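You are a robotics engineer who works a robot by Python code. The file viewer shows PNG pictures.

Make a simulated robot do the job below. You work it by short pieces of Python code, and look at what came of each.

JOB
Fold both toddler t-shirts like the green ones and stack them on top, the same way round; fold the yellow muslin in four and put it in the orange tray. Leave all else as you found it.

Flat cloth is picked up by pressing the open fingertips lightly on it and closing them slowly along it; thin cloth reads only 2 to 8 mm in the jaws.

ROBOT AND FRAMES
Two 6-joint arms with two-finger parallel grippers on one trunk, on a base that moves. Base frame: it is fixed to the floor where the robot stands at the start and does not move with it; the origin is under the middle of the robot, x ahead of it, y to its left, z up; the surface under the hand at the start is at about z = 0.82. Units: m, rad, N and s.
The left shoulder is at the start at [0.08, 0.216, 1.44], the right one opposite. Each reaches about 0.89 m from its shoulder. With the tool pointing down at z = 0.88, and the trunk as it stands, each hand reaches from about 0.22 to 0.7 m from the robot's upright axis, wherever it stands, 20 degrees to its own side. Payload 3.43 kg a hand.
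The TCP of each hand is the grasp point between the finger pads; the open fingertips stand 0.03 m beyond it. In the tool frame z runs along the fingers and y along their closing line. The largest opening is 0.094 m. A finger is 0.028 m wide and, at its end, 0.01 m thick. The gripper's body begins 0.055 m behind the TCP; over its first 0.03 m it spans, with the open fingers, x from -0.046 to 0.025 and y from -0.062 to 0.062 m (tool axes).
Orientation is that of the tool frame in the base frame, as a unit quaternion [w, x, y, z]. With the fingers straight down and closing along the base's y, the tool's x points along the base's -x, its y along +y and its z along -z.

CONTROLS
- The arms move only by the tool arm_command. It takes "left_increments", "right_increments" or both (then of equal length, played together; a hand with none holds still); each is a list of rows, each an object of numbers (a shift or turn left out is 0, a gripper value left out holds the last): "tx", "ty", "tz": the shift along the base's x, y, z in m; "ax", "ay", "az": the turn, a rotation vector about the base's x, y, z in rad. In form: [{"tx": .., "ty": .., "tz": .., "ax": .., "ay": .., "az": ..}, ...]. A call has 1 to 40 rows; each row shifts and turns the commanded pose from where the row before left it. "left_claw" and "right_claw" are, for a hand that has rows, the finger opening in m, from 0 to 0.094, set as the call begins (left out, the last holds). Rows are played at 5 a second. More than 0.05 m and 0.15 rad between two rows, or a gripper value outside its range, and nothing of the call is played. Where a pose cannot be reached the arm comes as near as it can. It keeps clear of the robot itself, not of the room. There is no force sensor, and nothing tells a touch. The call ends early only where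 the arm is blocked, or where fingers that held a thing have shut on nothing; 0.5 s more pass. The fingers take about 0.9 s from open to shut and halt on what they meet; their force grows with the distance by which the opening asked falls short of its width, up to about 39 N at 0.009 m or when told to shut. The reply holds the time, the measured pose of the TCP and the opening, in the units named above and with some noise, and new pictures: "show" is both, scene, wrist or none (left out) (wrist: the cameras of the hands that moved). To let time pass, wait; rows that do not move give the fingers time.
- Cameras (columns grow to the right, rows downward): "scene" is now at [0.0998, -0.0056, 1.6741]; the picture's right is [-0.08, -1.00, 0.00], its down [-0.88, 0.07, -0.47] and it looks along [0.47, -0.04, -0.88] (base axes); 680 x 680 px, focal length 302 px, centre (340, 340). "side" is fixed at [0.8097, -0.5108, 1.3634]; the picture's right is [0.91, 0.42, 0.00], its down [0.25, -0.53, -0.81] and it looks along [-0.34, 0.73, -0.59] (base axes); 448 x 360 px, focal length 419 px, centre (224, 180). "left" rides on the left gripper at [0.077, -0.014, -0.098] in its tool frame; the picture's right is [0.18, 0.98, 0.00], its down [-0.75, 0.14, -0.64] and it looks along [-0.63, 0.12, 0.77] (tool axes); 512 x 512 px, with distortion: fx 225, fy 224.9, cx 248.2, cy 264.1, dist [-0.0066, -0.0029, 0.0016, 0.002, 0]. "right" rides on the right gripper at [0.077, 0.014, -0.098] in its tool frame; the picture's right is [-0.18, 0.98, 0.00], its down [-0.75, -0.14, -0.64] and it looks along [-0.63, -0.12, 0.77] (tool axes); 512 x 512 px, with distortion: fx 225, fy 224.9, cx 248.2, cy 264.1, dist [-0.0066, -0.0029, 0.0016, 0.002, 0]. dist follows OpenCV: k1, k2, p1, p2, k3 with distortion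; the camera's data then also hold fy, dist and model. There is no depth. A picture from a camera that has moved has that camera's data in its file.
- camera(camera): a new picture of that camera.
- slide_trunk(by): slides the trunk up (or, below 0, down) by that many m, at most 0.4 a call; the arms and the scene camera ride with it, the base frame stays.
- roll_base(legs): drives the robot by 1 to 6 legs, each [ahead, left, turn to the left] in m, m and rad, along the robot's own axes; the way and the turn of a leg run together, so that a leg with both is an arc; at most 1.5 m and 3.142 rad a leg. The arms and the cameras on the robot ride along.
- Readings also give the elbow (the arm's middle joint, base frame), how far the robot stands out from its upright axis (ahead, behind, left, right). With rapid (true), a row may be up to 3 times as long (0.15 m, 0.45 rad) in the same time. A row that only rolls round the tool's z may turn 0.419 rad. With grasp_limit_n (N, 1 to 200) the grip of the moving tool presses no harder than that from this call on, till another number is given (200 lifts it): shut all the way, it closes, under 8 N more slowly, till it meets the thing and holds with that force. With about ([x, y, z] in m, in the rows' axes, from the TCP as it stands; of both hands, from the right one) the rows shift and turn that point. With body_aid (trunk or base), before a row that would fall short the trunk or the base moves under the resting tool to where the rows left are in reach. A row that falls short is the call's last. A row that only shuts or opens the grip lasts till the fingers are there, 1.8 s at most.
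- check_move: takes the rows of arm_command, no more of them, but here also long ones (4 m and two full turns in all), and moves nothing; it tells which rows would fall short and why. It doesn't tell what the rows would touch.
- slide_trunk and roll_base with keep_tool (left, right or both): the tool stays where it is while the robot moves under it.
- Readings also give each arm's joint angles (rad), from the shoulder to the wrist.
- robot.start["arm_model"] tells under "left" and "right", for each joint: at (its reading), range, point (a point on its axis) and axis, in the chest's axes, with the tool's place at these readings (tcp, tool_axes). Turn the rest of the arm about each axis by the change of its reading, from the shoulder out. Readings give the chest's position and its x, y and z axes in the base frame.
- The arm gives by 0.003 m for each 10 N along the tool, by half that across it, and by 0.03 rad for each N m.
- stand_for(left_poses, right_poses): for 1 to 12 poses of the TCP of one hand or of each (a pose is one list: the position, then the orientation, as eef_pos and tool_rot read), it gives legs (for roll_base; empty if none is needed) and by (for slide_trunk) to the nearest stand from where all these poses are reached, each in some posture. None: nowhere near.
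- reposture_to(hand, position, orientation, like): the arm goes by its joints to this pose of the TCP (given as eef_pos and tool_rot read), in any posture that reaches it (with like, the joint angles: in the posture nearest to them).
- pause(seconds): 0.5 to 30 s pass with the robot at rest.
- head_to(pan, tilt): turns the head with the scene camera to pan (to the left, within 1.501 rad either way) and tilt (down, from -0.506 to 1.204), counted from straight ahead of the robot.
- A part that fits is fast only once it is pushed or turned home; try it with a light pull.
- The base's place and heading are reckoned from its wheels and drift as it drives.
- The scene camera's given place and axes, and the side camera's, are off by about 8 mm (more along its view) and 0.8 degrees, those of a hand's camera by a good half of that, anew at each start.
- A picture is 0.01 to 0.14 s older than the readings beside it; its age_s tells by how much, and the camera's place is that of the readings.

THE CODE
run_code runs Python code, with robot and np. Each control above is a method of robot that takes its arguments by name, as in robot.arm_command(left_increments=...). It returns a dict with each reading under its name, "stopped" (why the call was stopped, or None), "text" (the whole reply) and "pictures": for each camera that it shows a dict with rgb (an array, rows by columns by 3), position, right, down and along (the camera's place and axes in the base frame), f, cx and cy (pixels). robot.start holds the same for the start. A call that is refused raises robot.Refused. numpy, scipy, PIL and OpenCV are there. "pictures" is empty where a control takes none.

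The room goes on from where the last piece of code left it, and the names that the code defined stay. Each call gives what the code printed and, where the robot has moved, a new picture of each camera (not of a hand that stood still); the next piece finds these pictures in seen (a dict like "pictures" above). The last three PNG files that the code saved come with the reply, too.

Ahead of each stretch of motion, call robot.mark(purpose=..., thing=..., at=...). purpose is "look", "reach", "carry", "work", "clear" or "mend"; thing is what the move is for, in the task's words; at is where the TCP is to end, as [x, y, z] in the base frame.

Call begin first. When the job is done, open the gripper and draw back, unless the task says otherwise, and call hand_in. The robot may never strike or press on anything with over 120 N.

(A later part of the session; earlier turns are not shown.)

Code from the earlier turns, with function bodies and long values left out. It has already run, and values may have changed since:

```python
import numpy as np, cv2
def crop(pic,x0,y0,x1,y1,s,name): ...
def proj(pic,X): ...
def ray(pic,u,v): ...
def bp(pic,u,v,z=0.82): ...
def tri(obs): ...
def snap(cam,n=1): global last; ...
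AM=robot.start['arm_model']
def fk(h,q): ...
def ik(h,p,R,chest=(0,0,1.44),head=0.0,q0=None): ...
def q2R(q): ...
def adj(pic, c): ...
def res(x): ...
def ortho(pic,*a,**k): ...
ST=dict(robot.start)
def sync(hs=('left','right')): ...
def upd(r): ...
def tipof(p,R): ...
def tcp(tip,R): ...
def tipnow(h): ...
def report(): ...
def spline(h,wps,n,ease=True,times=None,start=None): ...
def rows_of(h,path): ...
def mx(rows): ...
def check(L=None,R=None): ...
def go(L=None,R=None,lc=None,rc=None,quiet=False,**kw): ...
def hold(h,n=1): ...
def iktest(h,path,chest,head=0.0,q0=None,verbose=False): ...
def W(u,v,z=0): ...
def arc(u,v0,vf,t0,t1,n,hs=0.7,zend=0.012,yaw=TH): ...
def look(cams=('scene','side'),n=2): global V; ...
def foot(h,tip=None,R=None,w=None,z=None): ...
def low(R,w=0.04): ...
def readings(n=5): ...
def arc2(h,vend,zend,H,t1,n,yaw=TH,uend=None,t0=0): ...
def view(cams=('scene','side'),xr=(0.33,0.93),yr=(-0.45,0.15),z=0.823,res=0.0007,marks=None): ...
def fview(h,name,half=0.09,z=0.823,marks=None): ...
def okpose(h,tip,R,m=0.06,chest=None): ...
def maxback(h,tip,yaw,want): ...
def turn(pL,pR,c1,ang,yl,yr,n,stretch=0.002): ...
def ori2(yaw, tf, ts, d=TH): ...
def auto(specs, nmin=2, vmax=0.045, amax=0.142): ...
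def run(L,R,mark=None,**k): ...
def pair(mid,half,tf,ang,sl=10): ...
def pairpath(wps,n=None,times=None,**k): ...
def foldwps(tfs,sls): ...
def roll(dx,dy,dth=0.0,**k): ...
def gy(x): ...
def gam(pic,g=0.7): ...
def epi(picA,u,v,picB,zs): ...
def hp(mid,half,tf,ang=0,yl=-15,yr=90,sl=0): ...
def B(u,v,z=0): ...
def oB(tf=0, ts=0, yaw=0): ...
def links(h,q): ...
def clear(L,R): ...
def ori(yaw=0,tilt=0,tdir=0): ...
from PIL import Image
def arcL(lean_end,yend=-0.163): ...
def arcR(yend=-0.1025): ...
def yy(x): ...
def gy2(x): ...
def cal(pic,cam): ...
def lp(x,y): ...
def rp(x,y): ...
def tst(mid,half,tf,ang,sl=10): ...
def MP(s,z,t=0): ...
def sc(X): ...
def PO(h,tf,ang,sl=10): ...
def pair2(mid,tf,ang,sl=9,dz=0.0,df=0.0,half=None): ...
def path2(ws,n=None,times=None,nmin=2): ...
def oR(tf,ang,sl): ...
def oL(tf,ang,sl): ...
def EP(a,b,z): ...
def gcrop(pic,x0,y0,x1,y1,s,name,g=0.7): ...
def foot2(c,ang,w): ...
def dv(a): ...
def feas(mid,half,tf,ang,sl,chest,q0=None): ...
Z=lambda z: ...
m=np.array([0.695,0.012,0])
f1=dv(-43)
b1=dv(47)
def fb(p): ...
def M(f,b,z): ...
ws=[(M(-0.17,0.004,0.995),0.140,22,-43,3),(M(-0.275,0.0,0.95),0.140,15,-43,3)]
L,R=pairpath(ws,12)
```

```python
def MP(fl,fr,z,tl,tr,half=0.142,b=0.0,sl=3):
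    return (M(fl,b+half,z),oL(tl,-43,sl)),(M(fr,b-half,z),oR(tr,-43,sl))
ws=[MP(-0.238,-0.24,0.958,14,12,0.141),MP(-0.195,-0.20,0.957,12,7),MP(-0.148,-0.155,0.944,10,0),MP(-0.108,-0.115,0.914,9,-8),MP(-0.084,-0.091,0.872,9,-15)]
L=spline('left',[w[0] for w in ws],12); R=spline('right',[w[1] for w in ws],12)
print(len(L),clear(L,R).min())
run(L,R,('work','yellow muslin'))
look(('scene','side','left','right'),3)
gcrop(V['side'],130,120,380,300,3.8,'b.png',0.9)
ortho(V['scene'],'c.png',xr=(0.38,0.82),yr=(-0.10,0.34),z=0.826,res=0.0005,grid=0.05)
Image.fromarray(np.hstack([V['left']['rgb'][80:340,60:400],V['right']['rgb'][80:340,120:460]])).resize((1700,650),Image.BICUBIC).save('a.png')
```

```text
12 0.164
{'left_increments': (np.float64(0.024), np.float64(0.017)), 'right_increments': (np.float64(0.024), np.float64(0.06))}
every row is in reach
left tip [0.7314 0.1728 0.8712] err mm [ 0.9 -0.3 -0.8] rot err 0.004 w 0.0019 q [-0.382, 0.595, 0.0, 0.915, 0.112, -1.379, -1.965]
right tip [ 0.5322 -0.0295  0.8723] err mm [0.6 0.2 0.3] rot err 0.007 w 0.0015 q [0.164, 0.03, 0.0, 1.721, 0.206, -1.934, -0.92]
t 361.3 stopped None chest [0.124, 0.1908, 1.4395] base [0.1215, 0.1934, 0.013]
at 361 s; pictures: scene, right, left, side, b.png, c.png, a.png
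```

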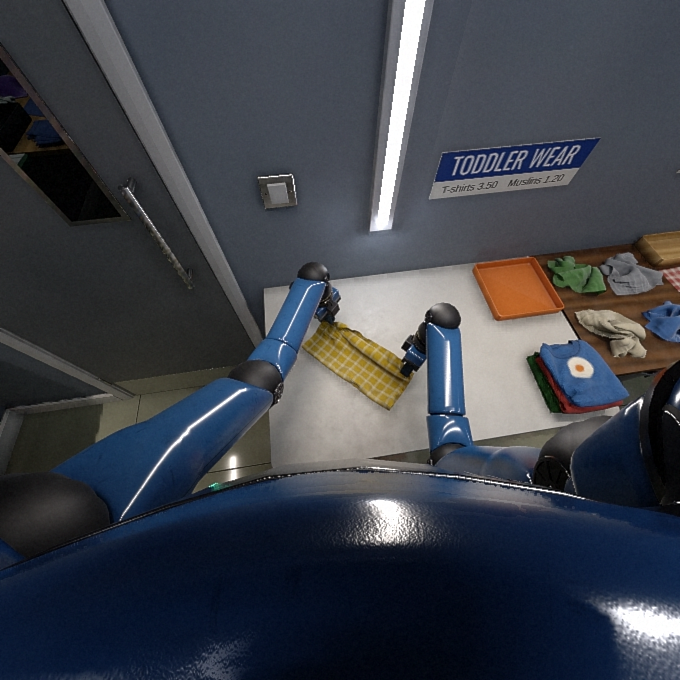

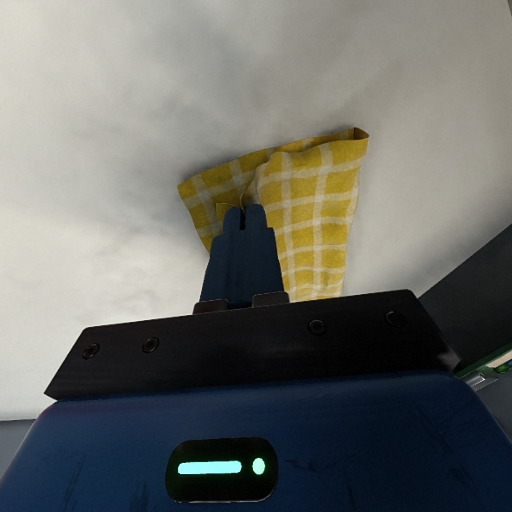

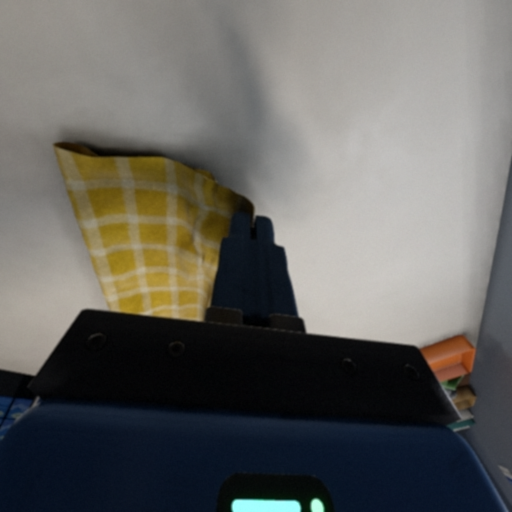

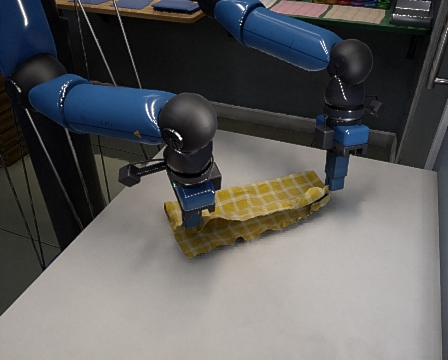

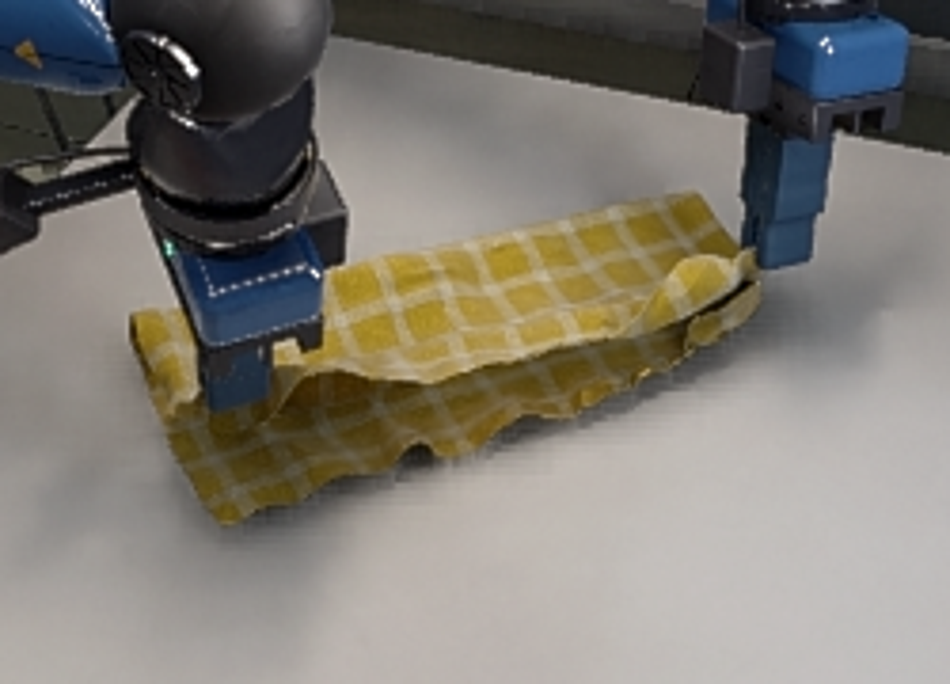

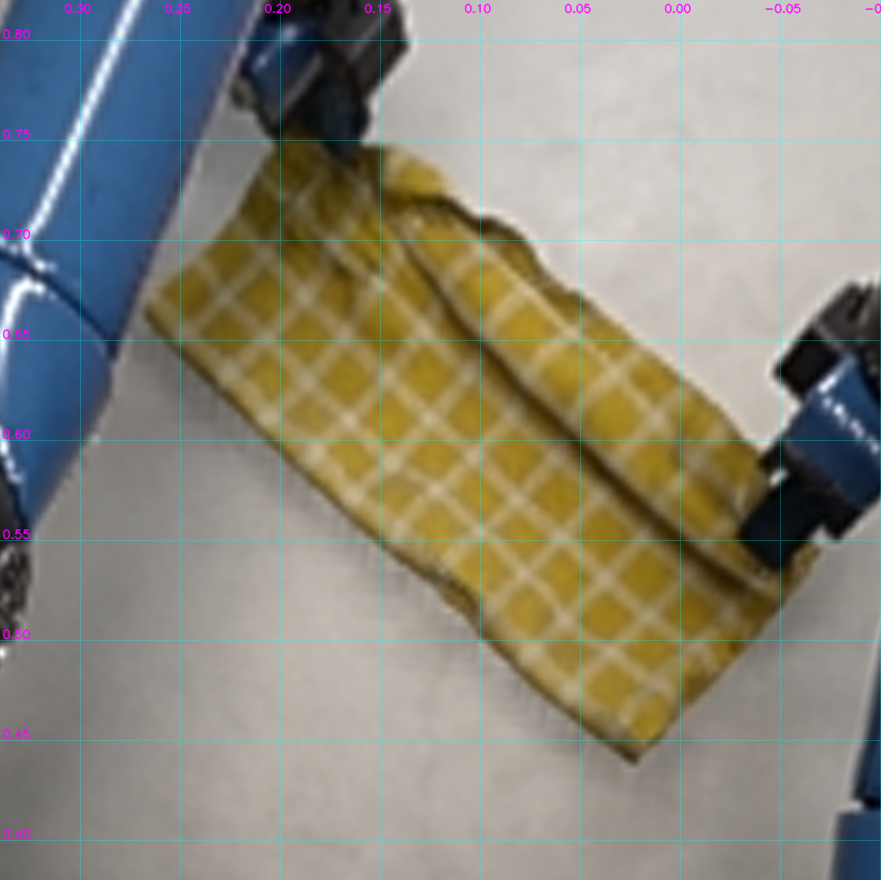

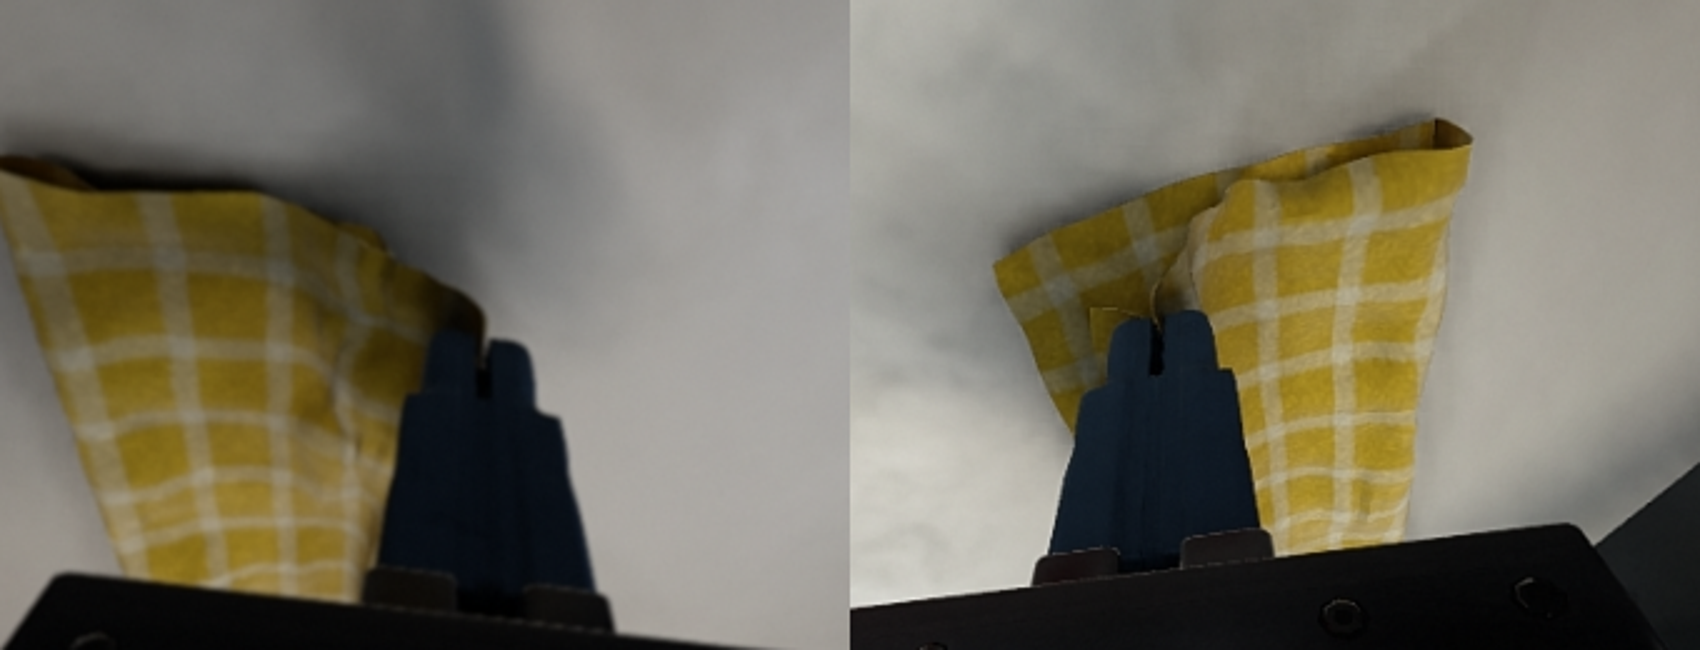

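```python
ws=[MP(-0.074,-0.078,0.853,10,-19),MP(-0.069,-0.071,0.836,10,-22,0.1425)]
L=spline('left',[w[0] for w in ws],4); R=spline('right',[w[1] for w in ws],4)
print(len(L),clear(L,R).min())
run(L,R,('work','yellow muslin'))
look(('scene','side','left','right'),3)
gcrop(V['side'],130,120,380,300,3.8,'b.png',0.9)
ortho(V['scene'],'c.png',xr=(0.38,0.82),yr=(-0.10,0.34),z=0.826,res=0.0005,grid=0.05)
Image.fromarray(np.hstack([V['left']['rgb'][80:340,20:360],V['right']['rgb'][80:340,150:490]])).resize((1700,650),Image.BICUBIC).save('a.png')
```

```text
4 0.215
{'left_increments': (np.float64(0.012), np.float64(0.009)), 'right_increments': (np.float64(0.013), np.float64(0.037))}
every row is in reach
left tip [0.7426 0.1632 0.8357] err mm [ 0.9  0.  -0.3] rot err 0.004 w 0.0019 q [-0.387, 0.709, 0.0, 0.588, 0.126, -1.157, -1.988]
right tip [ 0.5458 -0.0435  0.8368] err mm [-0.   0.2  0.7] rot err 0.007 w 0.0015 q [0.229, 0.143, 0.0, 1.443, 0.251, -1.89, -0.995]
t 362.6 stopped None chest [0.1237, 0.191, 1.4395] base [0.1215, 0.1934, 0.013]
at 363 s; pictures: scene, right, left, side, b.png, c.png, a.png
```

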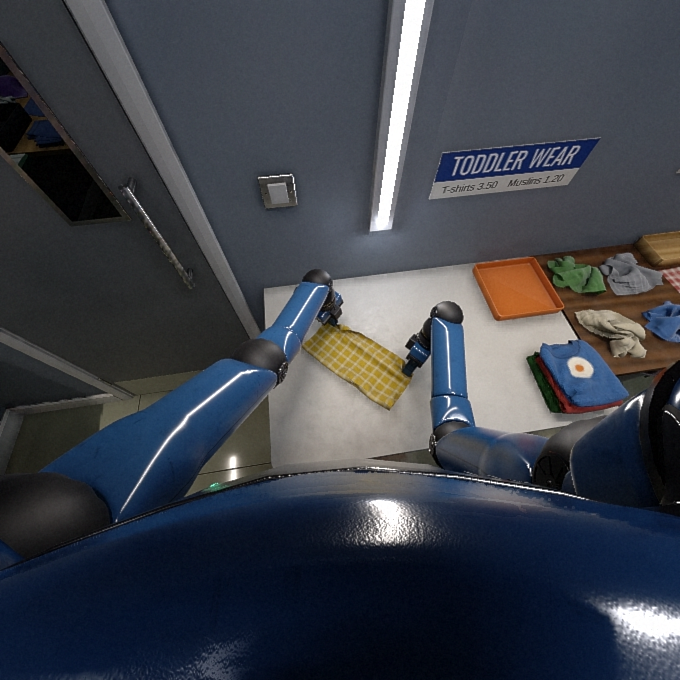

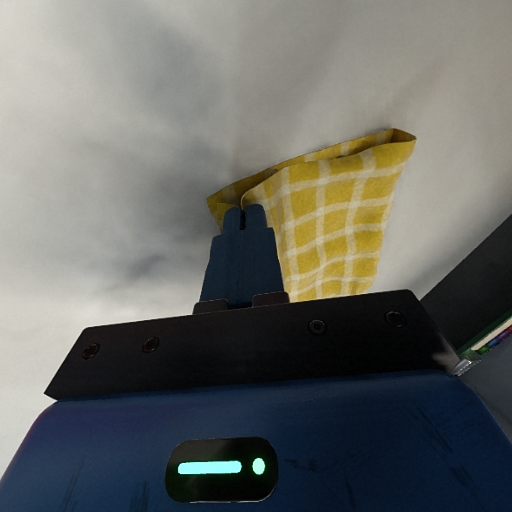

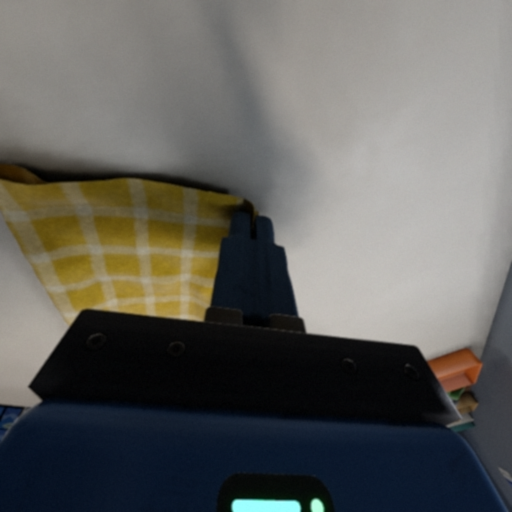

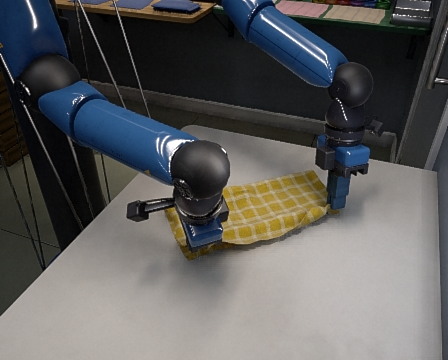

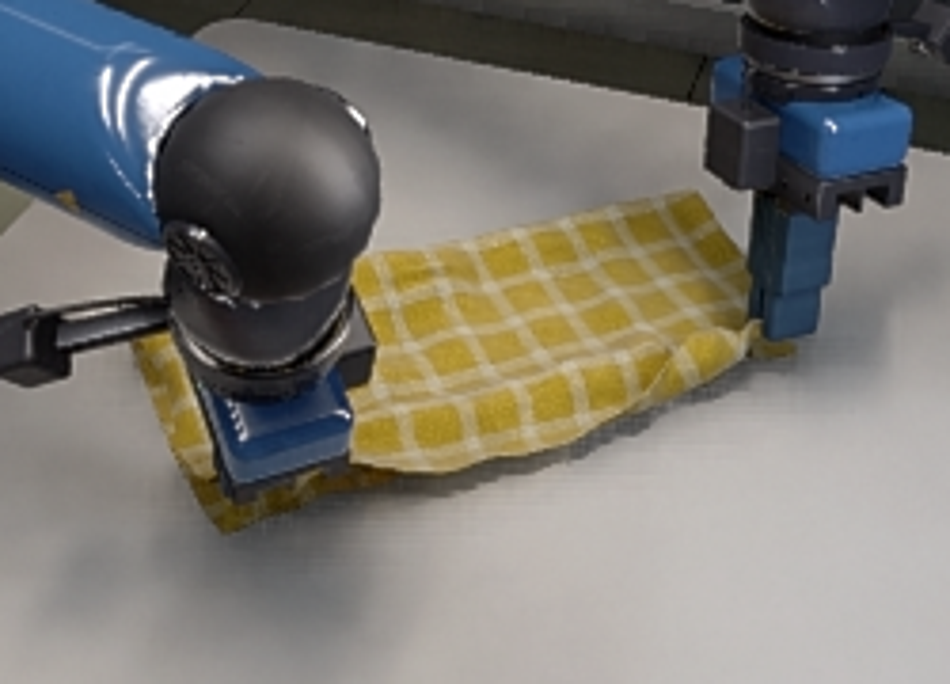

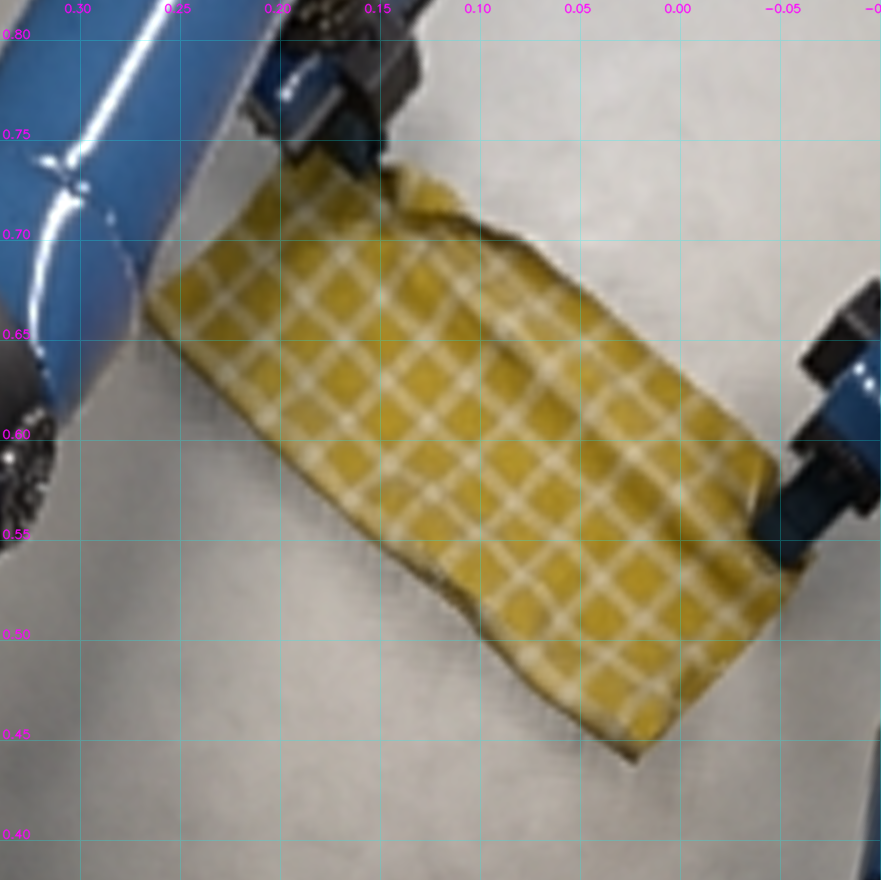

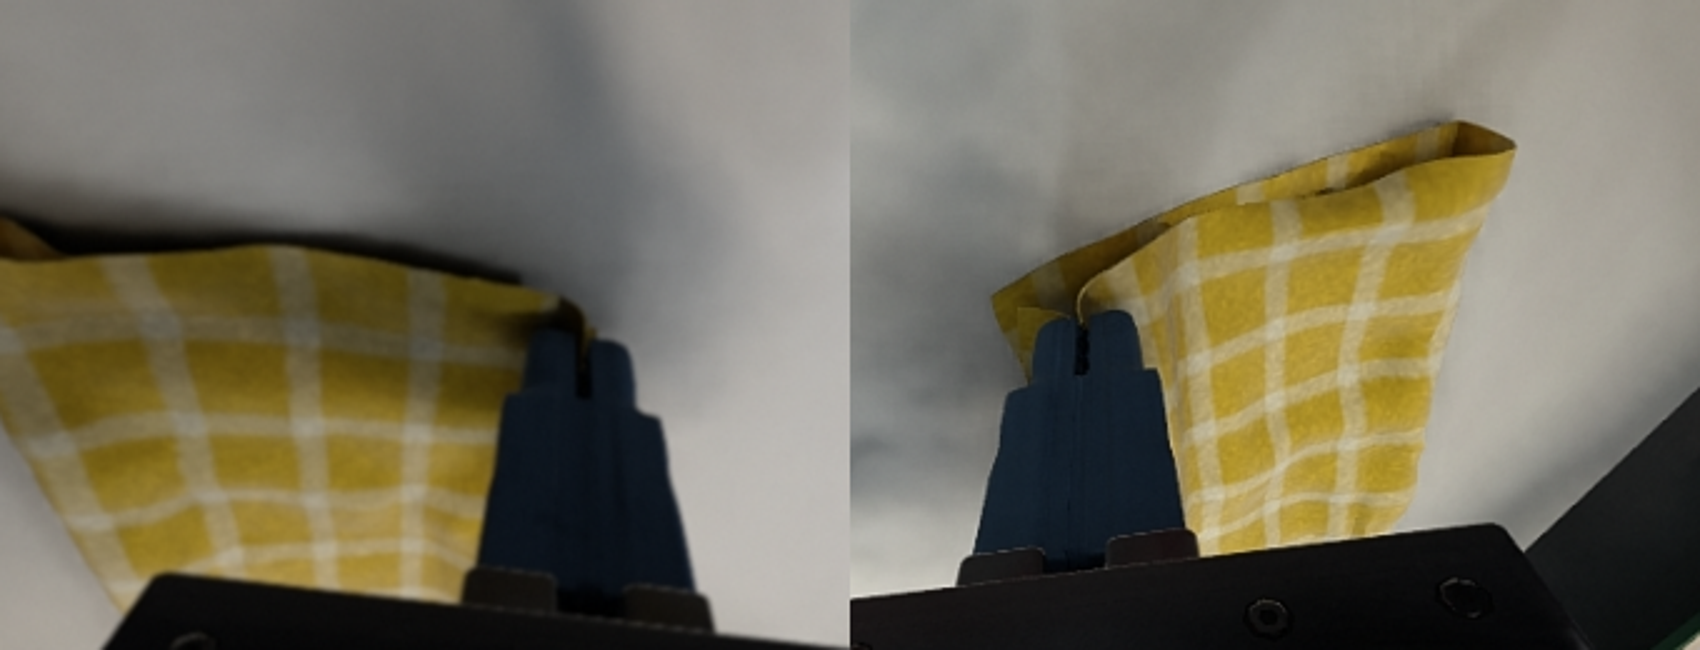

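```python
w0=MP(-0.069,-0.071,0.836,10,-22,0.1425)
w1=MP(-0.066,-0.067,0.840,10,-22,0.1425); w2=MP(-0.056,-0.052,0.856,11,-20,0.145); w3=MP(-0.06,-0.05,0.895,10,-12,0.15)
L=[w0[0]]*3+spline('left',[w1[0],w2[0],w3[0]],6); R=[w0[1]]*3+spline('right',[w1[1],w2[1],w3[1]],6)
run(L,R,('clear','yellow muslin'),lc=0.022,rc=0.022)
look(('scene','side','left','right'),3)
gcrop(V['side'],130,120,380,300,3.8,'b.png',0.9)
ortho(V['scene'],'c.png',xr=(0.38,0.82),yr=(-0.10,0.34),z=0.826,res=0.0005,grid=0.05)
Image.fromarray(np.hstack([V['left']['rgb'][80:340,20:360],V['right']['rgb'][80:340,150:490]])).resize((1700,650),Image.BICUBIC).save('a.png')
```

```text
{'left_increments': (np.float64(0.013), np.float64(0.01)), 'right_increments': (np.float64(0.014), np.float64(0.044))}
every row is in reach
left tip [0.7539 0.1636 0.8949] err mm [ 0.5  1.1 -0.1] rot err 0.004 w 0.022 q [-0.38, 0.674, 0.0, 0.846, 0.119, -1.379, -1.967]
right tip [ 0.5566 -0.0634  0.8958] err mm [0.6 0.1 0.8] rot err 0.006 w 0.0224 q [0.223, 0.096, 0.0, 1.726, 0.166, -1.976, -0.979]
t 365.4 stopped None chest [0.1235, 0.1912, 1.4395] base [0.1214, 0.1934, 0.013]
at 365 s; pictures: scene, right, left, side, b.png, c.png, a.png
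```

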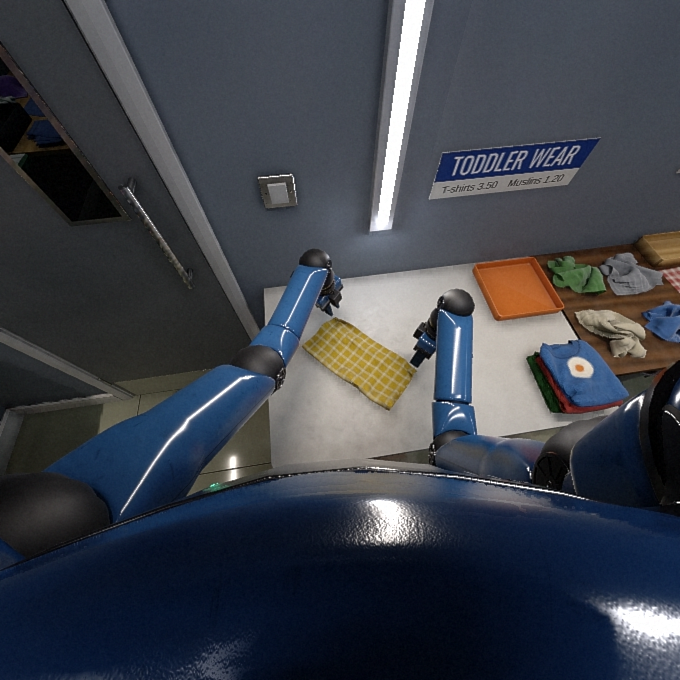

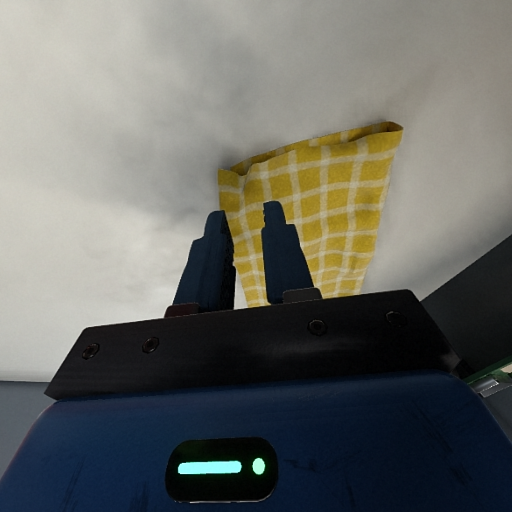

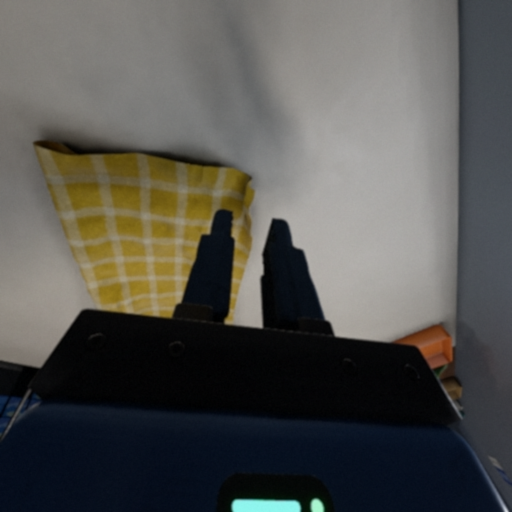

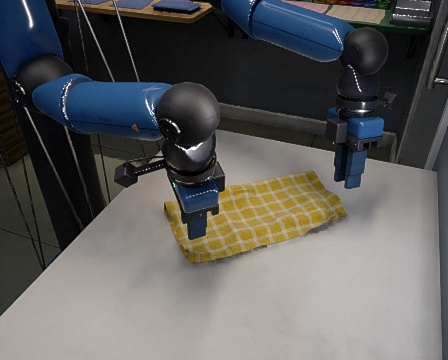

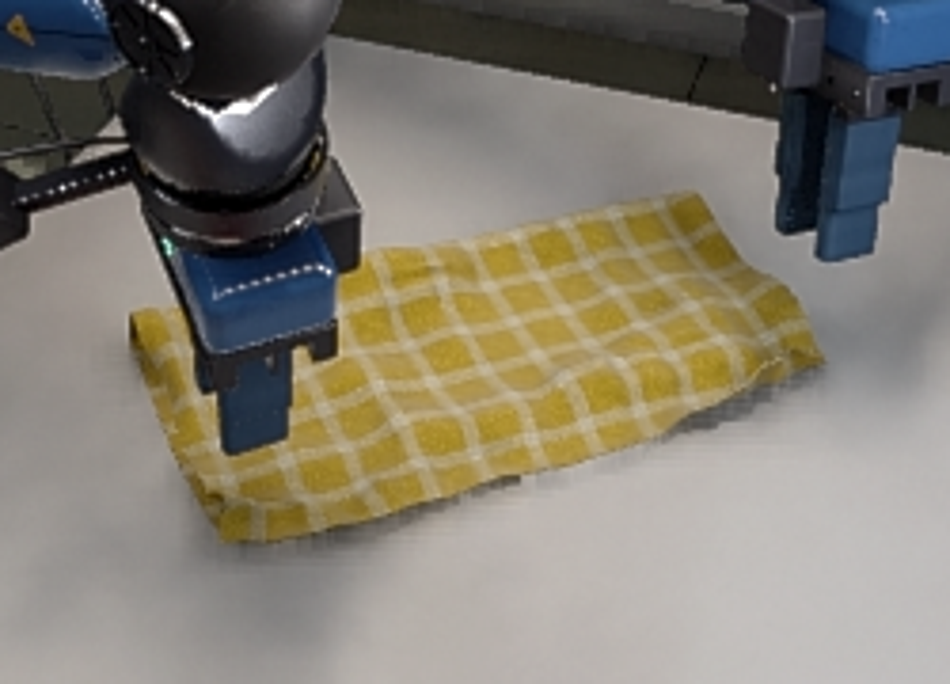

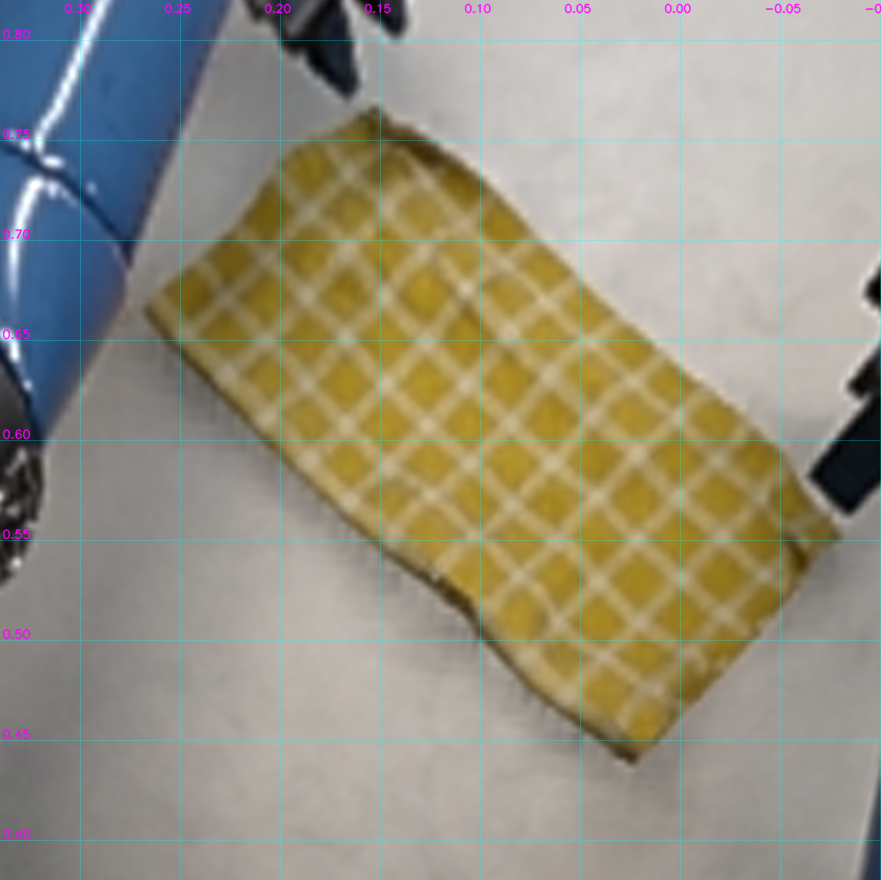

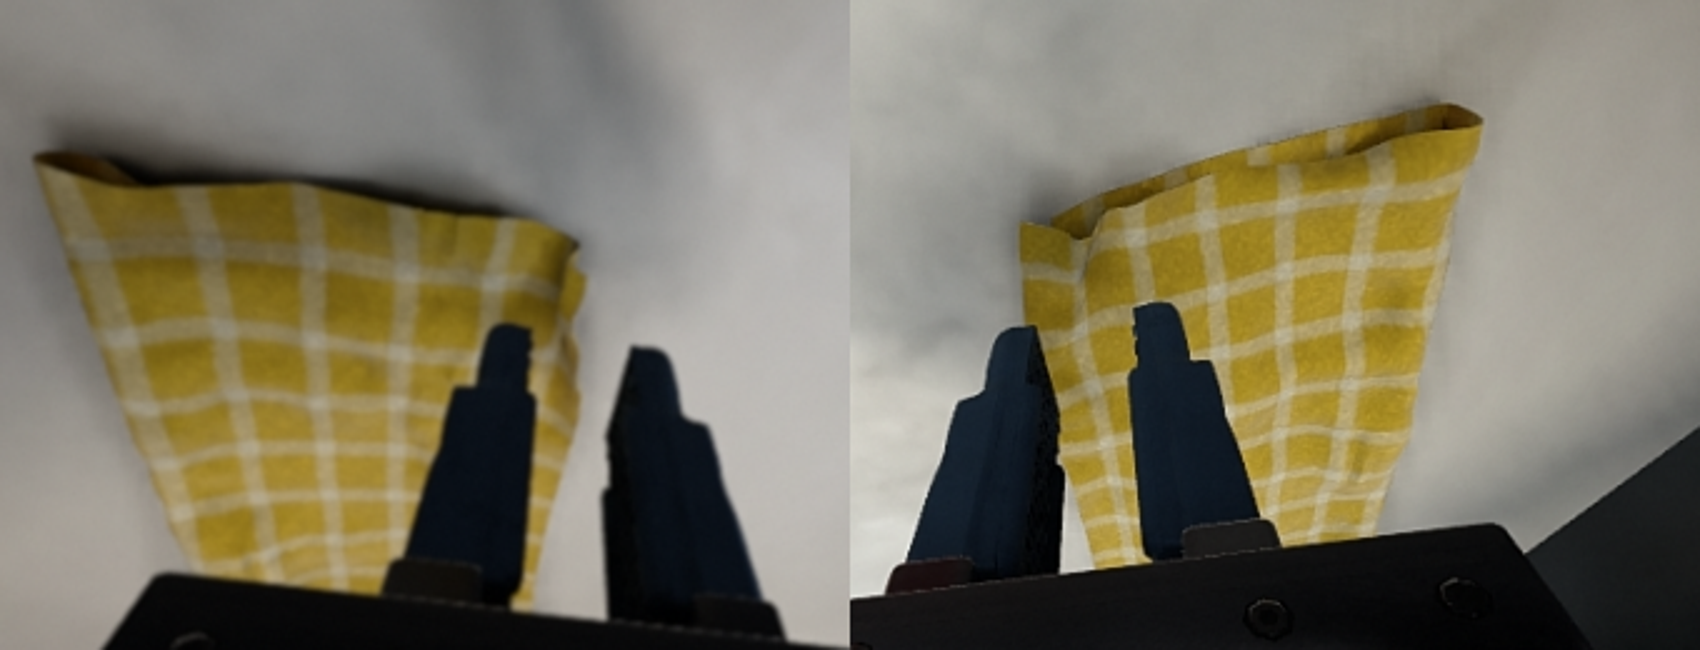

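```python
chn=np.array(ST['chest position'])
for dy in (0,-0.04,-0.08):
    c=chn+[0,dy,0]; print('dy',dy)
    print(' start',[(tf,sl,feas(M(-0.122,-0.152,0.82),0.055,tf,47,sl,c)[:2]) for tf,sl in ((3,2),(3,5))])
    print(' mid1',[(tf,sl,feas(M(-0.122,-0.11,0.92),0.055,tf,47,sl,c)[:2]) for tf,sl in ((0,5),(6,5),(6,9))])
    print(' top',[(tf,sl,feas(M(-0.122,0.0,0.96),0.055,tf,47,sl,c)[:2]) for tf,sl in ((5,5),(10,5),(10,9))])
    print(' end',[(tf,sl,feas(M(-0.122,0.145,0.84),0.055,tf,47,sl,c)[:2]) for tf,sl in ((0,3),(5,3),(10,3))])
ortho(V['right'],'a.png',xr=(0.40,0.62),yr=(-0.12,0.10),z=0.825,res=0.00025,grid=0.02,marks=foot2(M(-0.177,-0.152,0),47,0.04)+foot2(M(-0.067,-0.152,0),47,0.04))
```

```text
dy 0
 start [(3, 2, ([0.5, 0.39], -0.023)), (3, 5, ([0.54, 0.35], -0.012))]
 mid1 [(0, 5, ([0.23, 0.03], 0.01)), (6, 5, ([0.22, 0.09], 0.005)), (6, 9, ([0.27, 0.04], 0.023))]
 top [(5, 5, ([0.12, 0.05], 0.025)), (10, 5, ([0.13, 0.1], 0.022)), (10, 9, ([0.18, 0.07], 0.045))]
 end [(0, 3, ([0.5, 0.33], 0.024)), (5, 3, ([0.52, 0.62], 0.021)), (10, 3, ([0.54, 0.72], 0.019))]
dy -0.04
 start [(3, 2, ([0.46, 0.4], -0.012)), (3, 5, ([0.5, 0.36], 0.002))]
 mid1 [(0, 5, ([0.2, 0.03], 0.019)), (6, 5, ([0.19, 0.1], 0.015)), (6, 9, ([0.26, 0.06], 0.035))]
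 top [(5, 5, ([0.1, 0.06], 0.031)), (10, 5, ([0.11, 0.12], 0.03)), (10, 9, ([0.17, 0.09], 0.053))]
 end [(0, 3, ([0.47, -0.07], 0.027)), (5, 3, ([0.5, 0.43], 0.025)), (10, 3, ([0.53, 0.66], 0.024))]
dy -0.08
 start [(3, 2, ([0.44, 0.4], -0.001)), (3, 5, ([0.49, 0.37], 0.015))]
 mid1 [(0, 5, ([0.18, 0.04], 0.028)), (6, 5, ([0.18, 0.12], 0.024)), (6, 9, ([0.25, 0.08], 0.047))]
 top [(5, 5, ([0.08, 0.09], 0.036)), (10, 5, ([0.11, 0.15], 0.035)), (10, 9, ([0.17, 0.12], 0.061))]
 end [(0, 3, ([0.46, -0.18], 0.024)), (5, 3, ([0.49, -0.06], 0.028)), (10, 3, ([0.53, 0.46], 0.028))]
at 365 s; pictures: a.png
```

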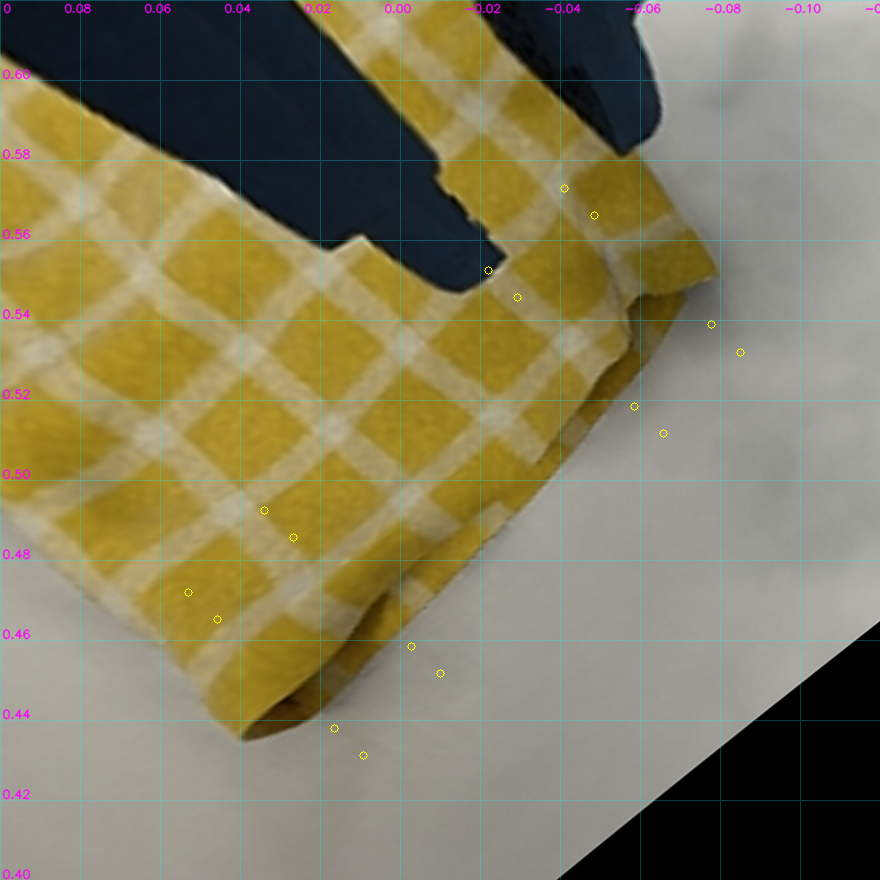

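```python
def feas2(pl_,pr_,chest):
    o=[]; qs=[]
    for h,p in (('left',pl_),('right',pr_)):
        qq=np.array([0,0.3,0,1.4,0,-1.5,-0.8 if h=='left' else -2.2])
        q,e=ik(h,tcp(*p),p[1],chest,0.013,qq); qs.append(q)
        rg=np.array(AM[h]['range']); mg=np.minimum(q-rg[:,0],rg[:,1]-q)[[0,1,3,4,5,6]].min()
        o.append(mg if e<5e-4 else -e*10)
    s=np.linspace(0,1,12)[:,None]
    D=[(np.linalg.norm((a+s*(b-a))[:,None]-(c+s*(d-c))[None],axis=2).min()-r1-r2,i,j) for i,(a,b,r1) in enumerate(links('left',qs[0])) for j,(c,d,r2) in enumerate(links('right',qs[1]))]
    d=min(D); return np.round(o,2).tolist(),round(float(d[0]),3),d[1:]
def Q(b,z,tl,tr,sl,sr,fl=-0.177,fr=-0.067,db=0.0,dz=0.0):
    return (M(fl,b+db,z+dz),oL(tl,47,sl)),(M(fr,b,z),oR(tr,47,sr))
for dy in (0,-0.05,-0.08):
    c=chn+[0,dy,0]
    for a in [(0,5,8,4),(-3,4,8,3),(2,4,6,3),(2,4,9,4)]:
        print(dy,a,feas2(*Q(-0.152,0.82,*a),c))
```

```text
0 (0, 5, 8, 4) ([0.59, 0.38], 0.008, (3, 2))
0 (-3, 4, 8, 3) ([0.6, 0.39], 0.014, (3, 2))
0 (2, 4, 6, 3) ([0.55, 0.39], -0.007, (3, 2))
0 (2, 4, 9, 4) ([0.6, 0.37], 0.001, (3, 2))
-0.05 (0, 5, 8, 4) ([0.55, 0.4], 0.025, (3, 2))
-0.05 (-3, 4, 8, 3) ([0.56, 0.4], 0.03, (3, 2))
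-0.05 (2, 4, 6, 3) ([0.52, 0.4], 0.009, (3, 2))
-0.05 (2, 4, 9, 4) ([0.56, 0.39], 0.019, (3, 2))
-0.08 (0, 5, 8, 4) ([0.54, 0.41], 0.033, (3, 2))
-0.08 (-3, 4, 8, 3) ([0.55, 0.41], 0.037, (3, 2))
-0.08 (2, 4, 6, 3) ([0.5, 0.41], 0.018, (3, 2))
-0.08 (2, 4, 9, 4) ([0.55, 0.39], 0.029, (3, 2))
at 365 s; pictures: none, as the robot has not moved
```

```python
pa,pb=Q(-0.152,0.862,-1,5,9,4)
print(feas2(pa,pb,chn))
L,R=auto({'left':([(np.array([0.60,0.115,0.905]),oL(4,5,7)),pa],[1,2]),'right':([(np.array([0.555,-0.065,0.895]),oR(0,2,4)),pb],[1,2])},nmin=10)
print(len(L),clear(L,R))
run(L,R,('reach','yellow muslin'),lc=0.042,rc=0.042)
look(('scene','side','left','right'),3)
mk=foot('left')+foot('right')
ortho(V['right'],'a.png',xr=(0.46,0.62),yr=(-0.12,0.04),z=0.824,res=0.0002,grid=0.02,marks=mk)
ortho(V['left'],'b.png',xr=(0.39,0.55),yr=(-0.05,0.11),z=0.824,res=0.0002,grid=0.02,marks=mk)
```

```text
([0.47, 0.25], 0.015, (3, 2))
15 [0.223 0.212 0.198 0.181 0.163 0.144 0.125 0.109 0.095 0.082 0.072 0.057
 0.041 0.027 0.016]
{'left_increments': (np.float64(0.027), np.float64(0.139)), 'right_increments': (np.float64(0.006), np.float64(0.134))}
every row is in reach
left tip [0.4624 0.0217 0.8613] err mm [ 0.4  0.2 -0.7] rot err 0.003 w 0.0422 q [-0.995, 0.202, 0.0, 1.491, -0.021, -1.534, 0.237]
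right tip [ 0.5418 -0.053   0.8625] err mm [-0.6  0.4  0.5] rot err 0.008 w 0.0426 q [0.173, -0.047, 0.0, 1.798, 0.113, -1.758, -2.545]
t 368.8 stopped None chest [0.1232, 0.1909, 1.4395] base [0.1214, 0.1934, 0.013]
at 369 s; pictures: scene, right, left, side, a.png, b.png
```

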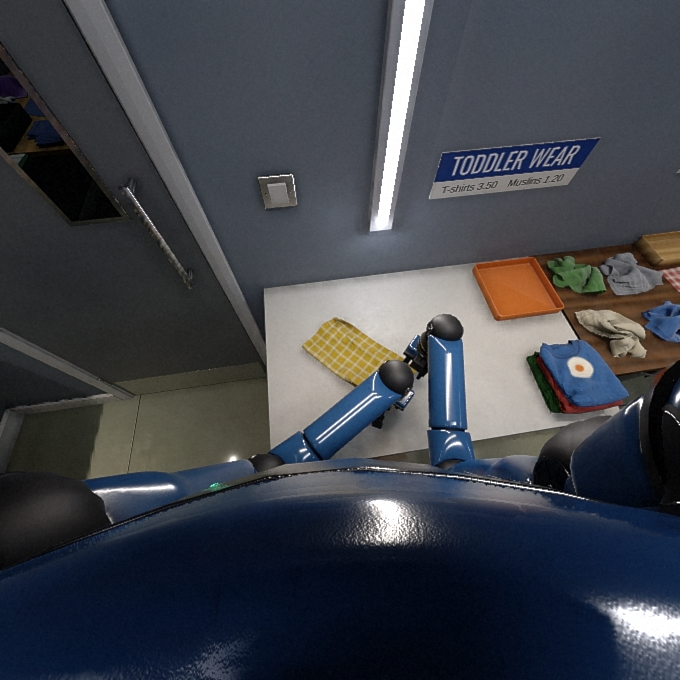

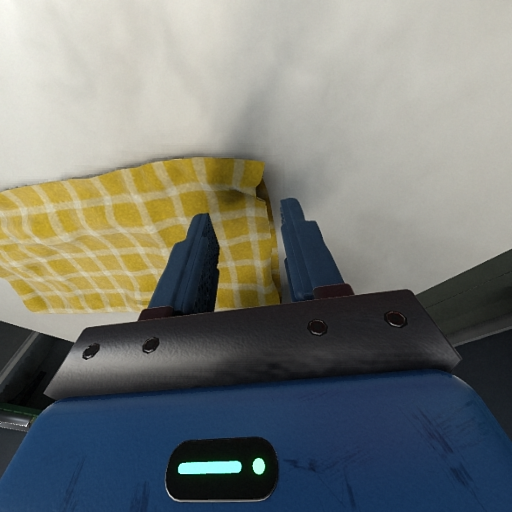

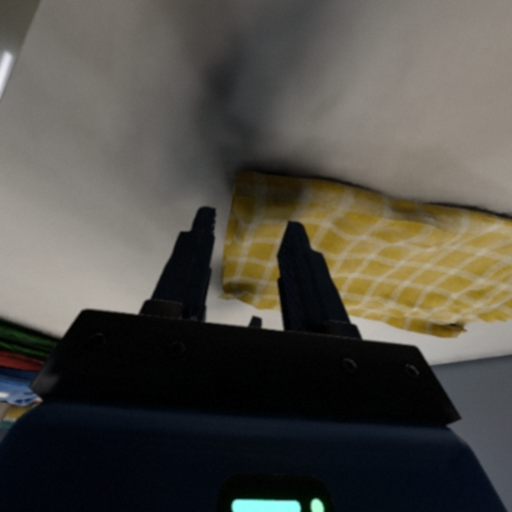

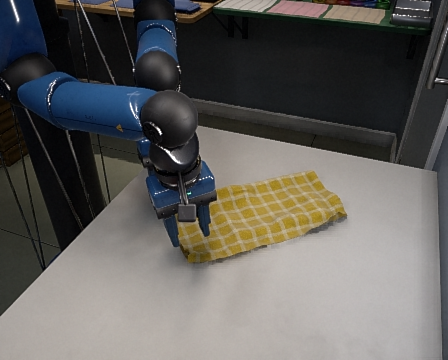

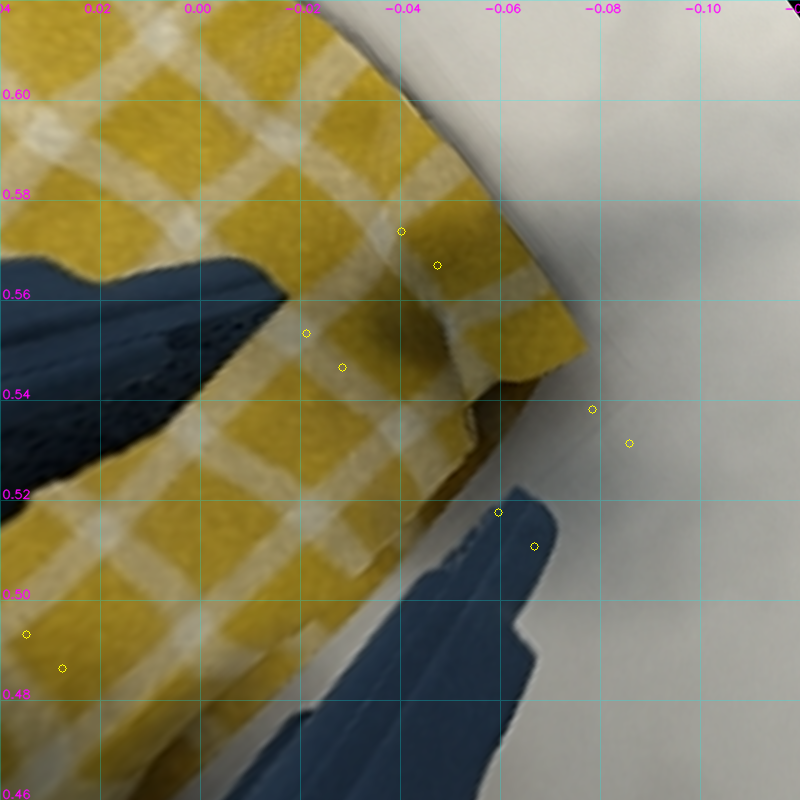

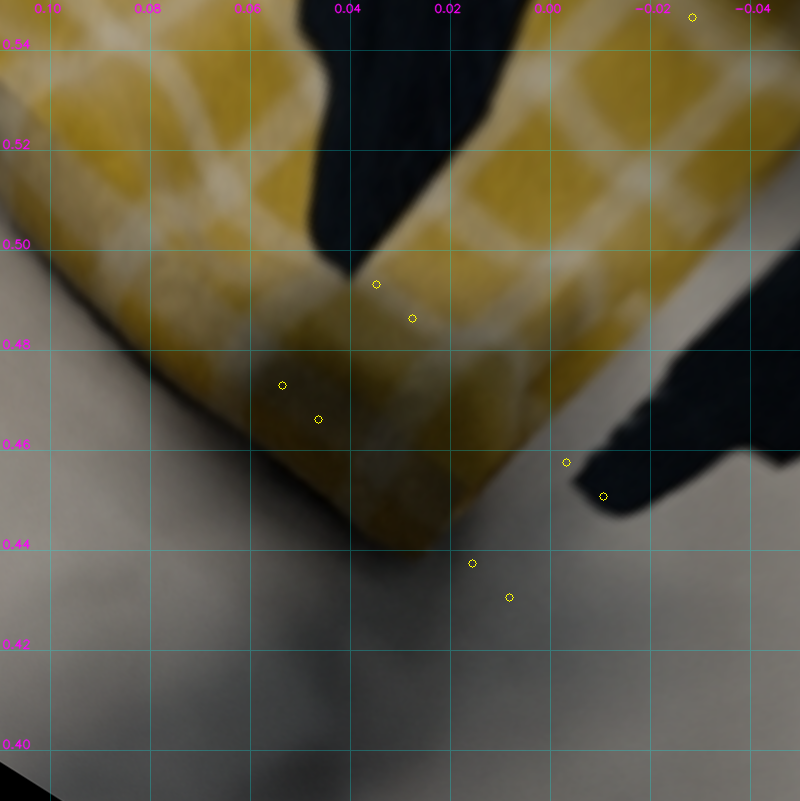

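```python
pa,pb=Q(-0.150,0.8215,1,4.5,9,4)
L,R=auto({'left':([pa],None),'right':([pb],None)},nmin=5)
print(clear(L,R))
run(L,R,('reach','yellow muslin'))
look(('left','right'),3)
Image.fromarray(np.hstack([V['left']['rgb'][130:320,130:370],V['right']['rgb'][130:320,130:370]])).resize((1680,665),Image.BICUBIC).save('a.png')
```

```text
[0.014 0.012 0.01  0.008 0.007]
{'left_increments': (np.float64(0.01), np.float64(0.009)), 'right_increments': (np.float64(0.01), np.float64(0.002))}
left hand would fall short: row 1, 2, 3, 4, 5 (row 1: the arm would meet the robot's body; short by 0.005 m and 0.0 rad; no clear posture reaches the last pose from here; it does with the base -0.1 m ahead and 0.0 to the left; it does with the tool turned by [-0.192, 0.175, -0.035] rad about the base axes; with body_aid the robot looks for a place from which the rows are in reach)
Traceback (most recent call last):
  File "code185", line 4, in <module>
    run(L,R,('reach','yellow muslin'))
    ~~~^^^^^^^^^^^^^^^^^^^^^^^^^^^^^^^
  File "code37", line 10, in run
    if 'every row is in reach' not in c['text']: raise RuntimeError('not in reach')
                                                 ^^^^^^^^^^^^^^^^^^^^^^^^^^^^^^^^^^
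RuntimeError: not in reach
at 369 s; pictures: scene, side
```

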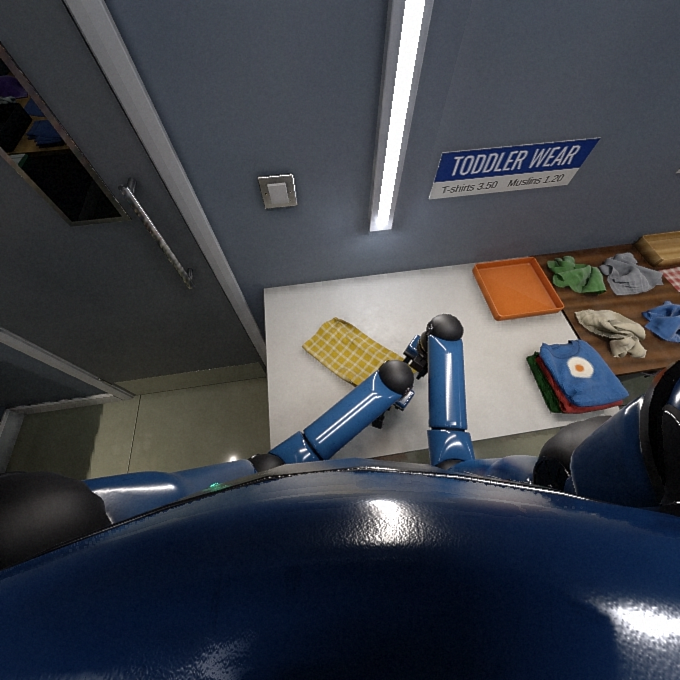

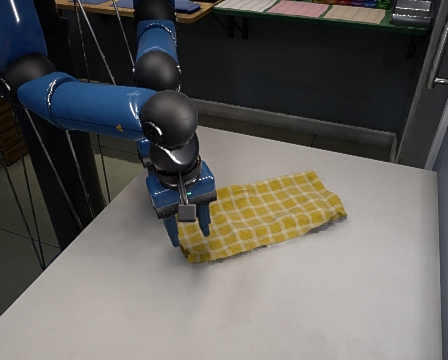

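```python
def foldpath():
    return [Q(-0.150,0.8215,2,4.5,6,4),Q(-0.140,0.8215,2,4.5,6,4),Q(-0.137,0.855,2,4,6,4),Q(-0.105,0.915,5,6,7,5),Q(-0.055,0.95,9,10,7,6),Q(0,0.96,12,12,7,6),Q(0.055,0.95,12,12,6,5),Q(0.105,0.915,11,11,6,5),Q(0.135,0.87,10,10,5,5),Q(0.145,0.84,10,11,5,5)]
for dy in (-0.07,-0.10):
    fp=foldpath(); s=np.array([0,-dy,0])
    print(dy,[feas2(a,b,chn+[0,dy,0])[:2] for a,b in fp])
    L=[(a[0]+s,a[1]) for a,b in fp]; R=[(b[0]+s,b[1]) for a,b in fp]
    check(L,R)
```

```text
-0.07 [([0.5, 0.39], 0.018), ([0.5, 0.4], 0.02), ([0.4, 0.29], 0.021), ([0.23, 0.13], 0.031), ([0.14, 0.11], 0.041), ([0.15, 0.16], 0.043), ([0.19, 0.26], 0.04), ([0.32, 0.44], 0.042), ([0.45, 0.66], 0.04), ([0.56, 0.51], 0.042)]
{'left_increments': (np.float64(0.08), np.float64(0.074)), 'right_increments': (np.float64(0.082), np.float64(0.072))}
every row is in reach
-0.1 [([0.49, 0.4], 0.027), ([0.49, 0.41], 0.028), ([0.39, 0.3], 0.028), ([0.23, 0.14], 0.038), ([0.14, 0.12], 0.046), ([0.15, 0.18], 0.047), ([0.19, 0.29], 0.043), ([0.32, 0.47], 0.045), ([0.45, 0.67], 0.043), ([0.56, 0.18], 0.046)]
{'left_increments': (np.float64(0.107), np.float64(0.074)), 'right_increments': (np.float64(0.109), np.float64(0.072))}
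every row is in reach
at 369 s; pictures: scene, side
```

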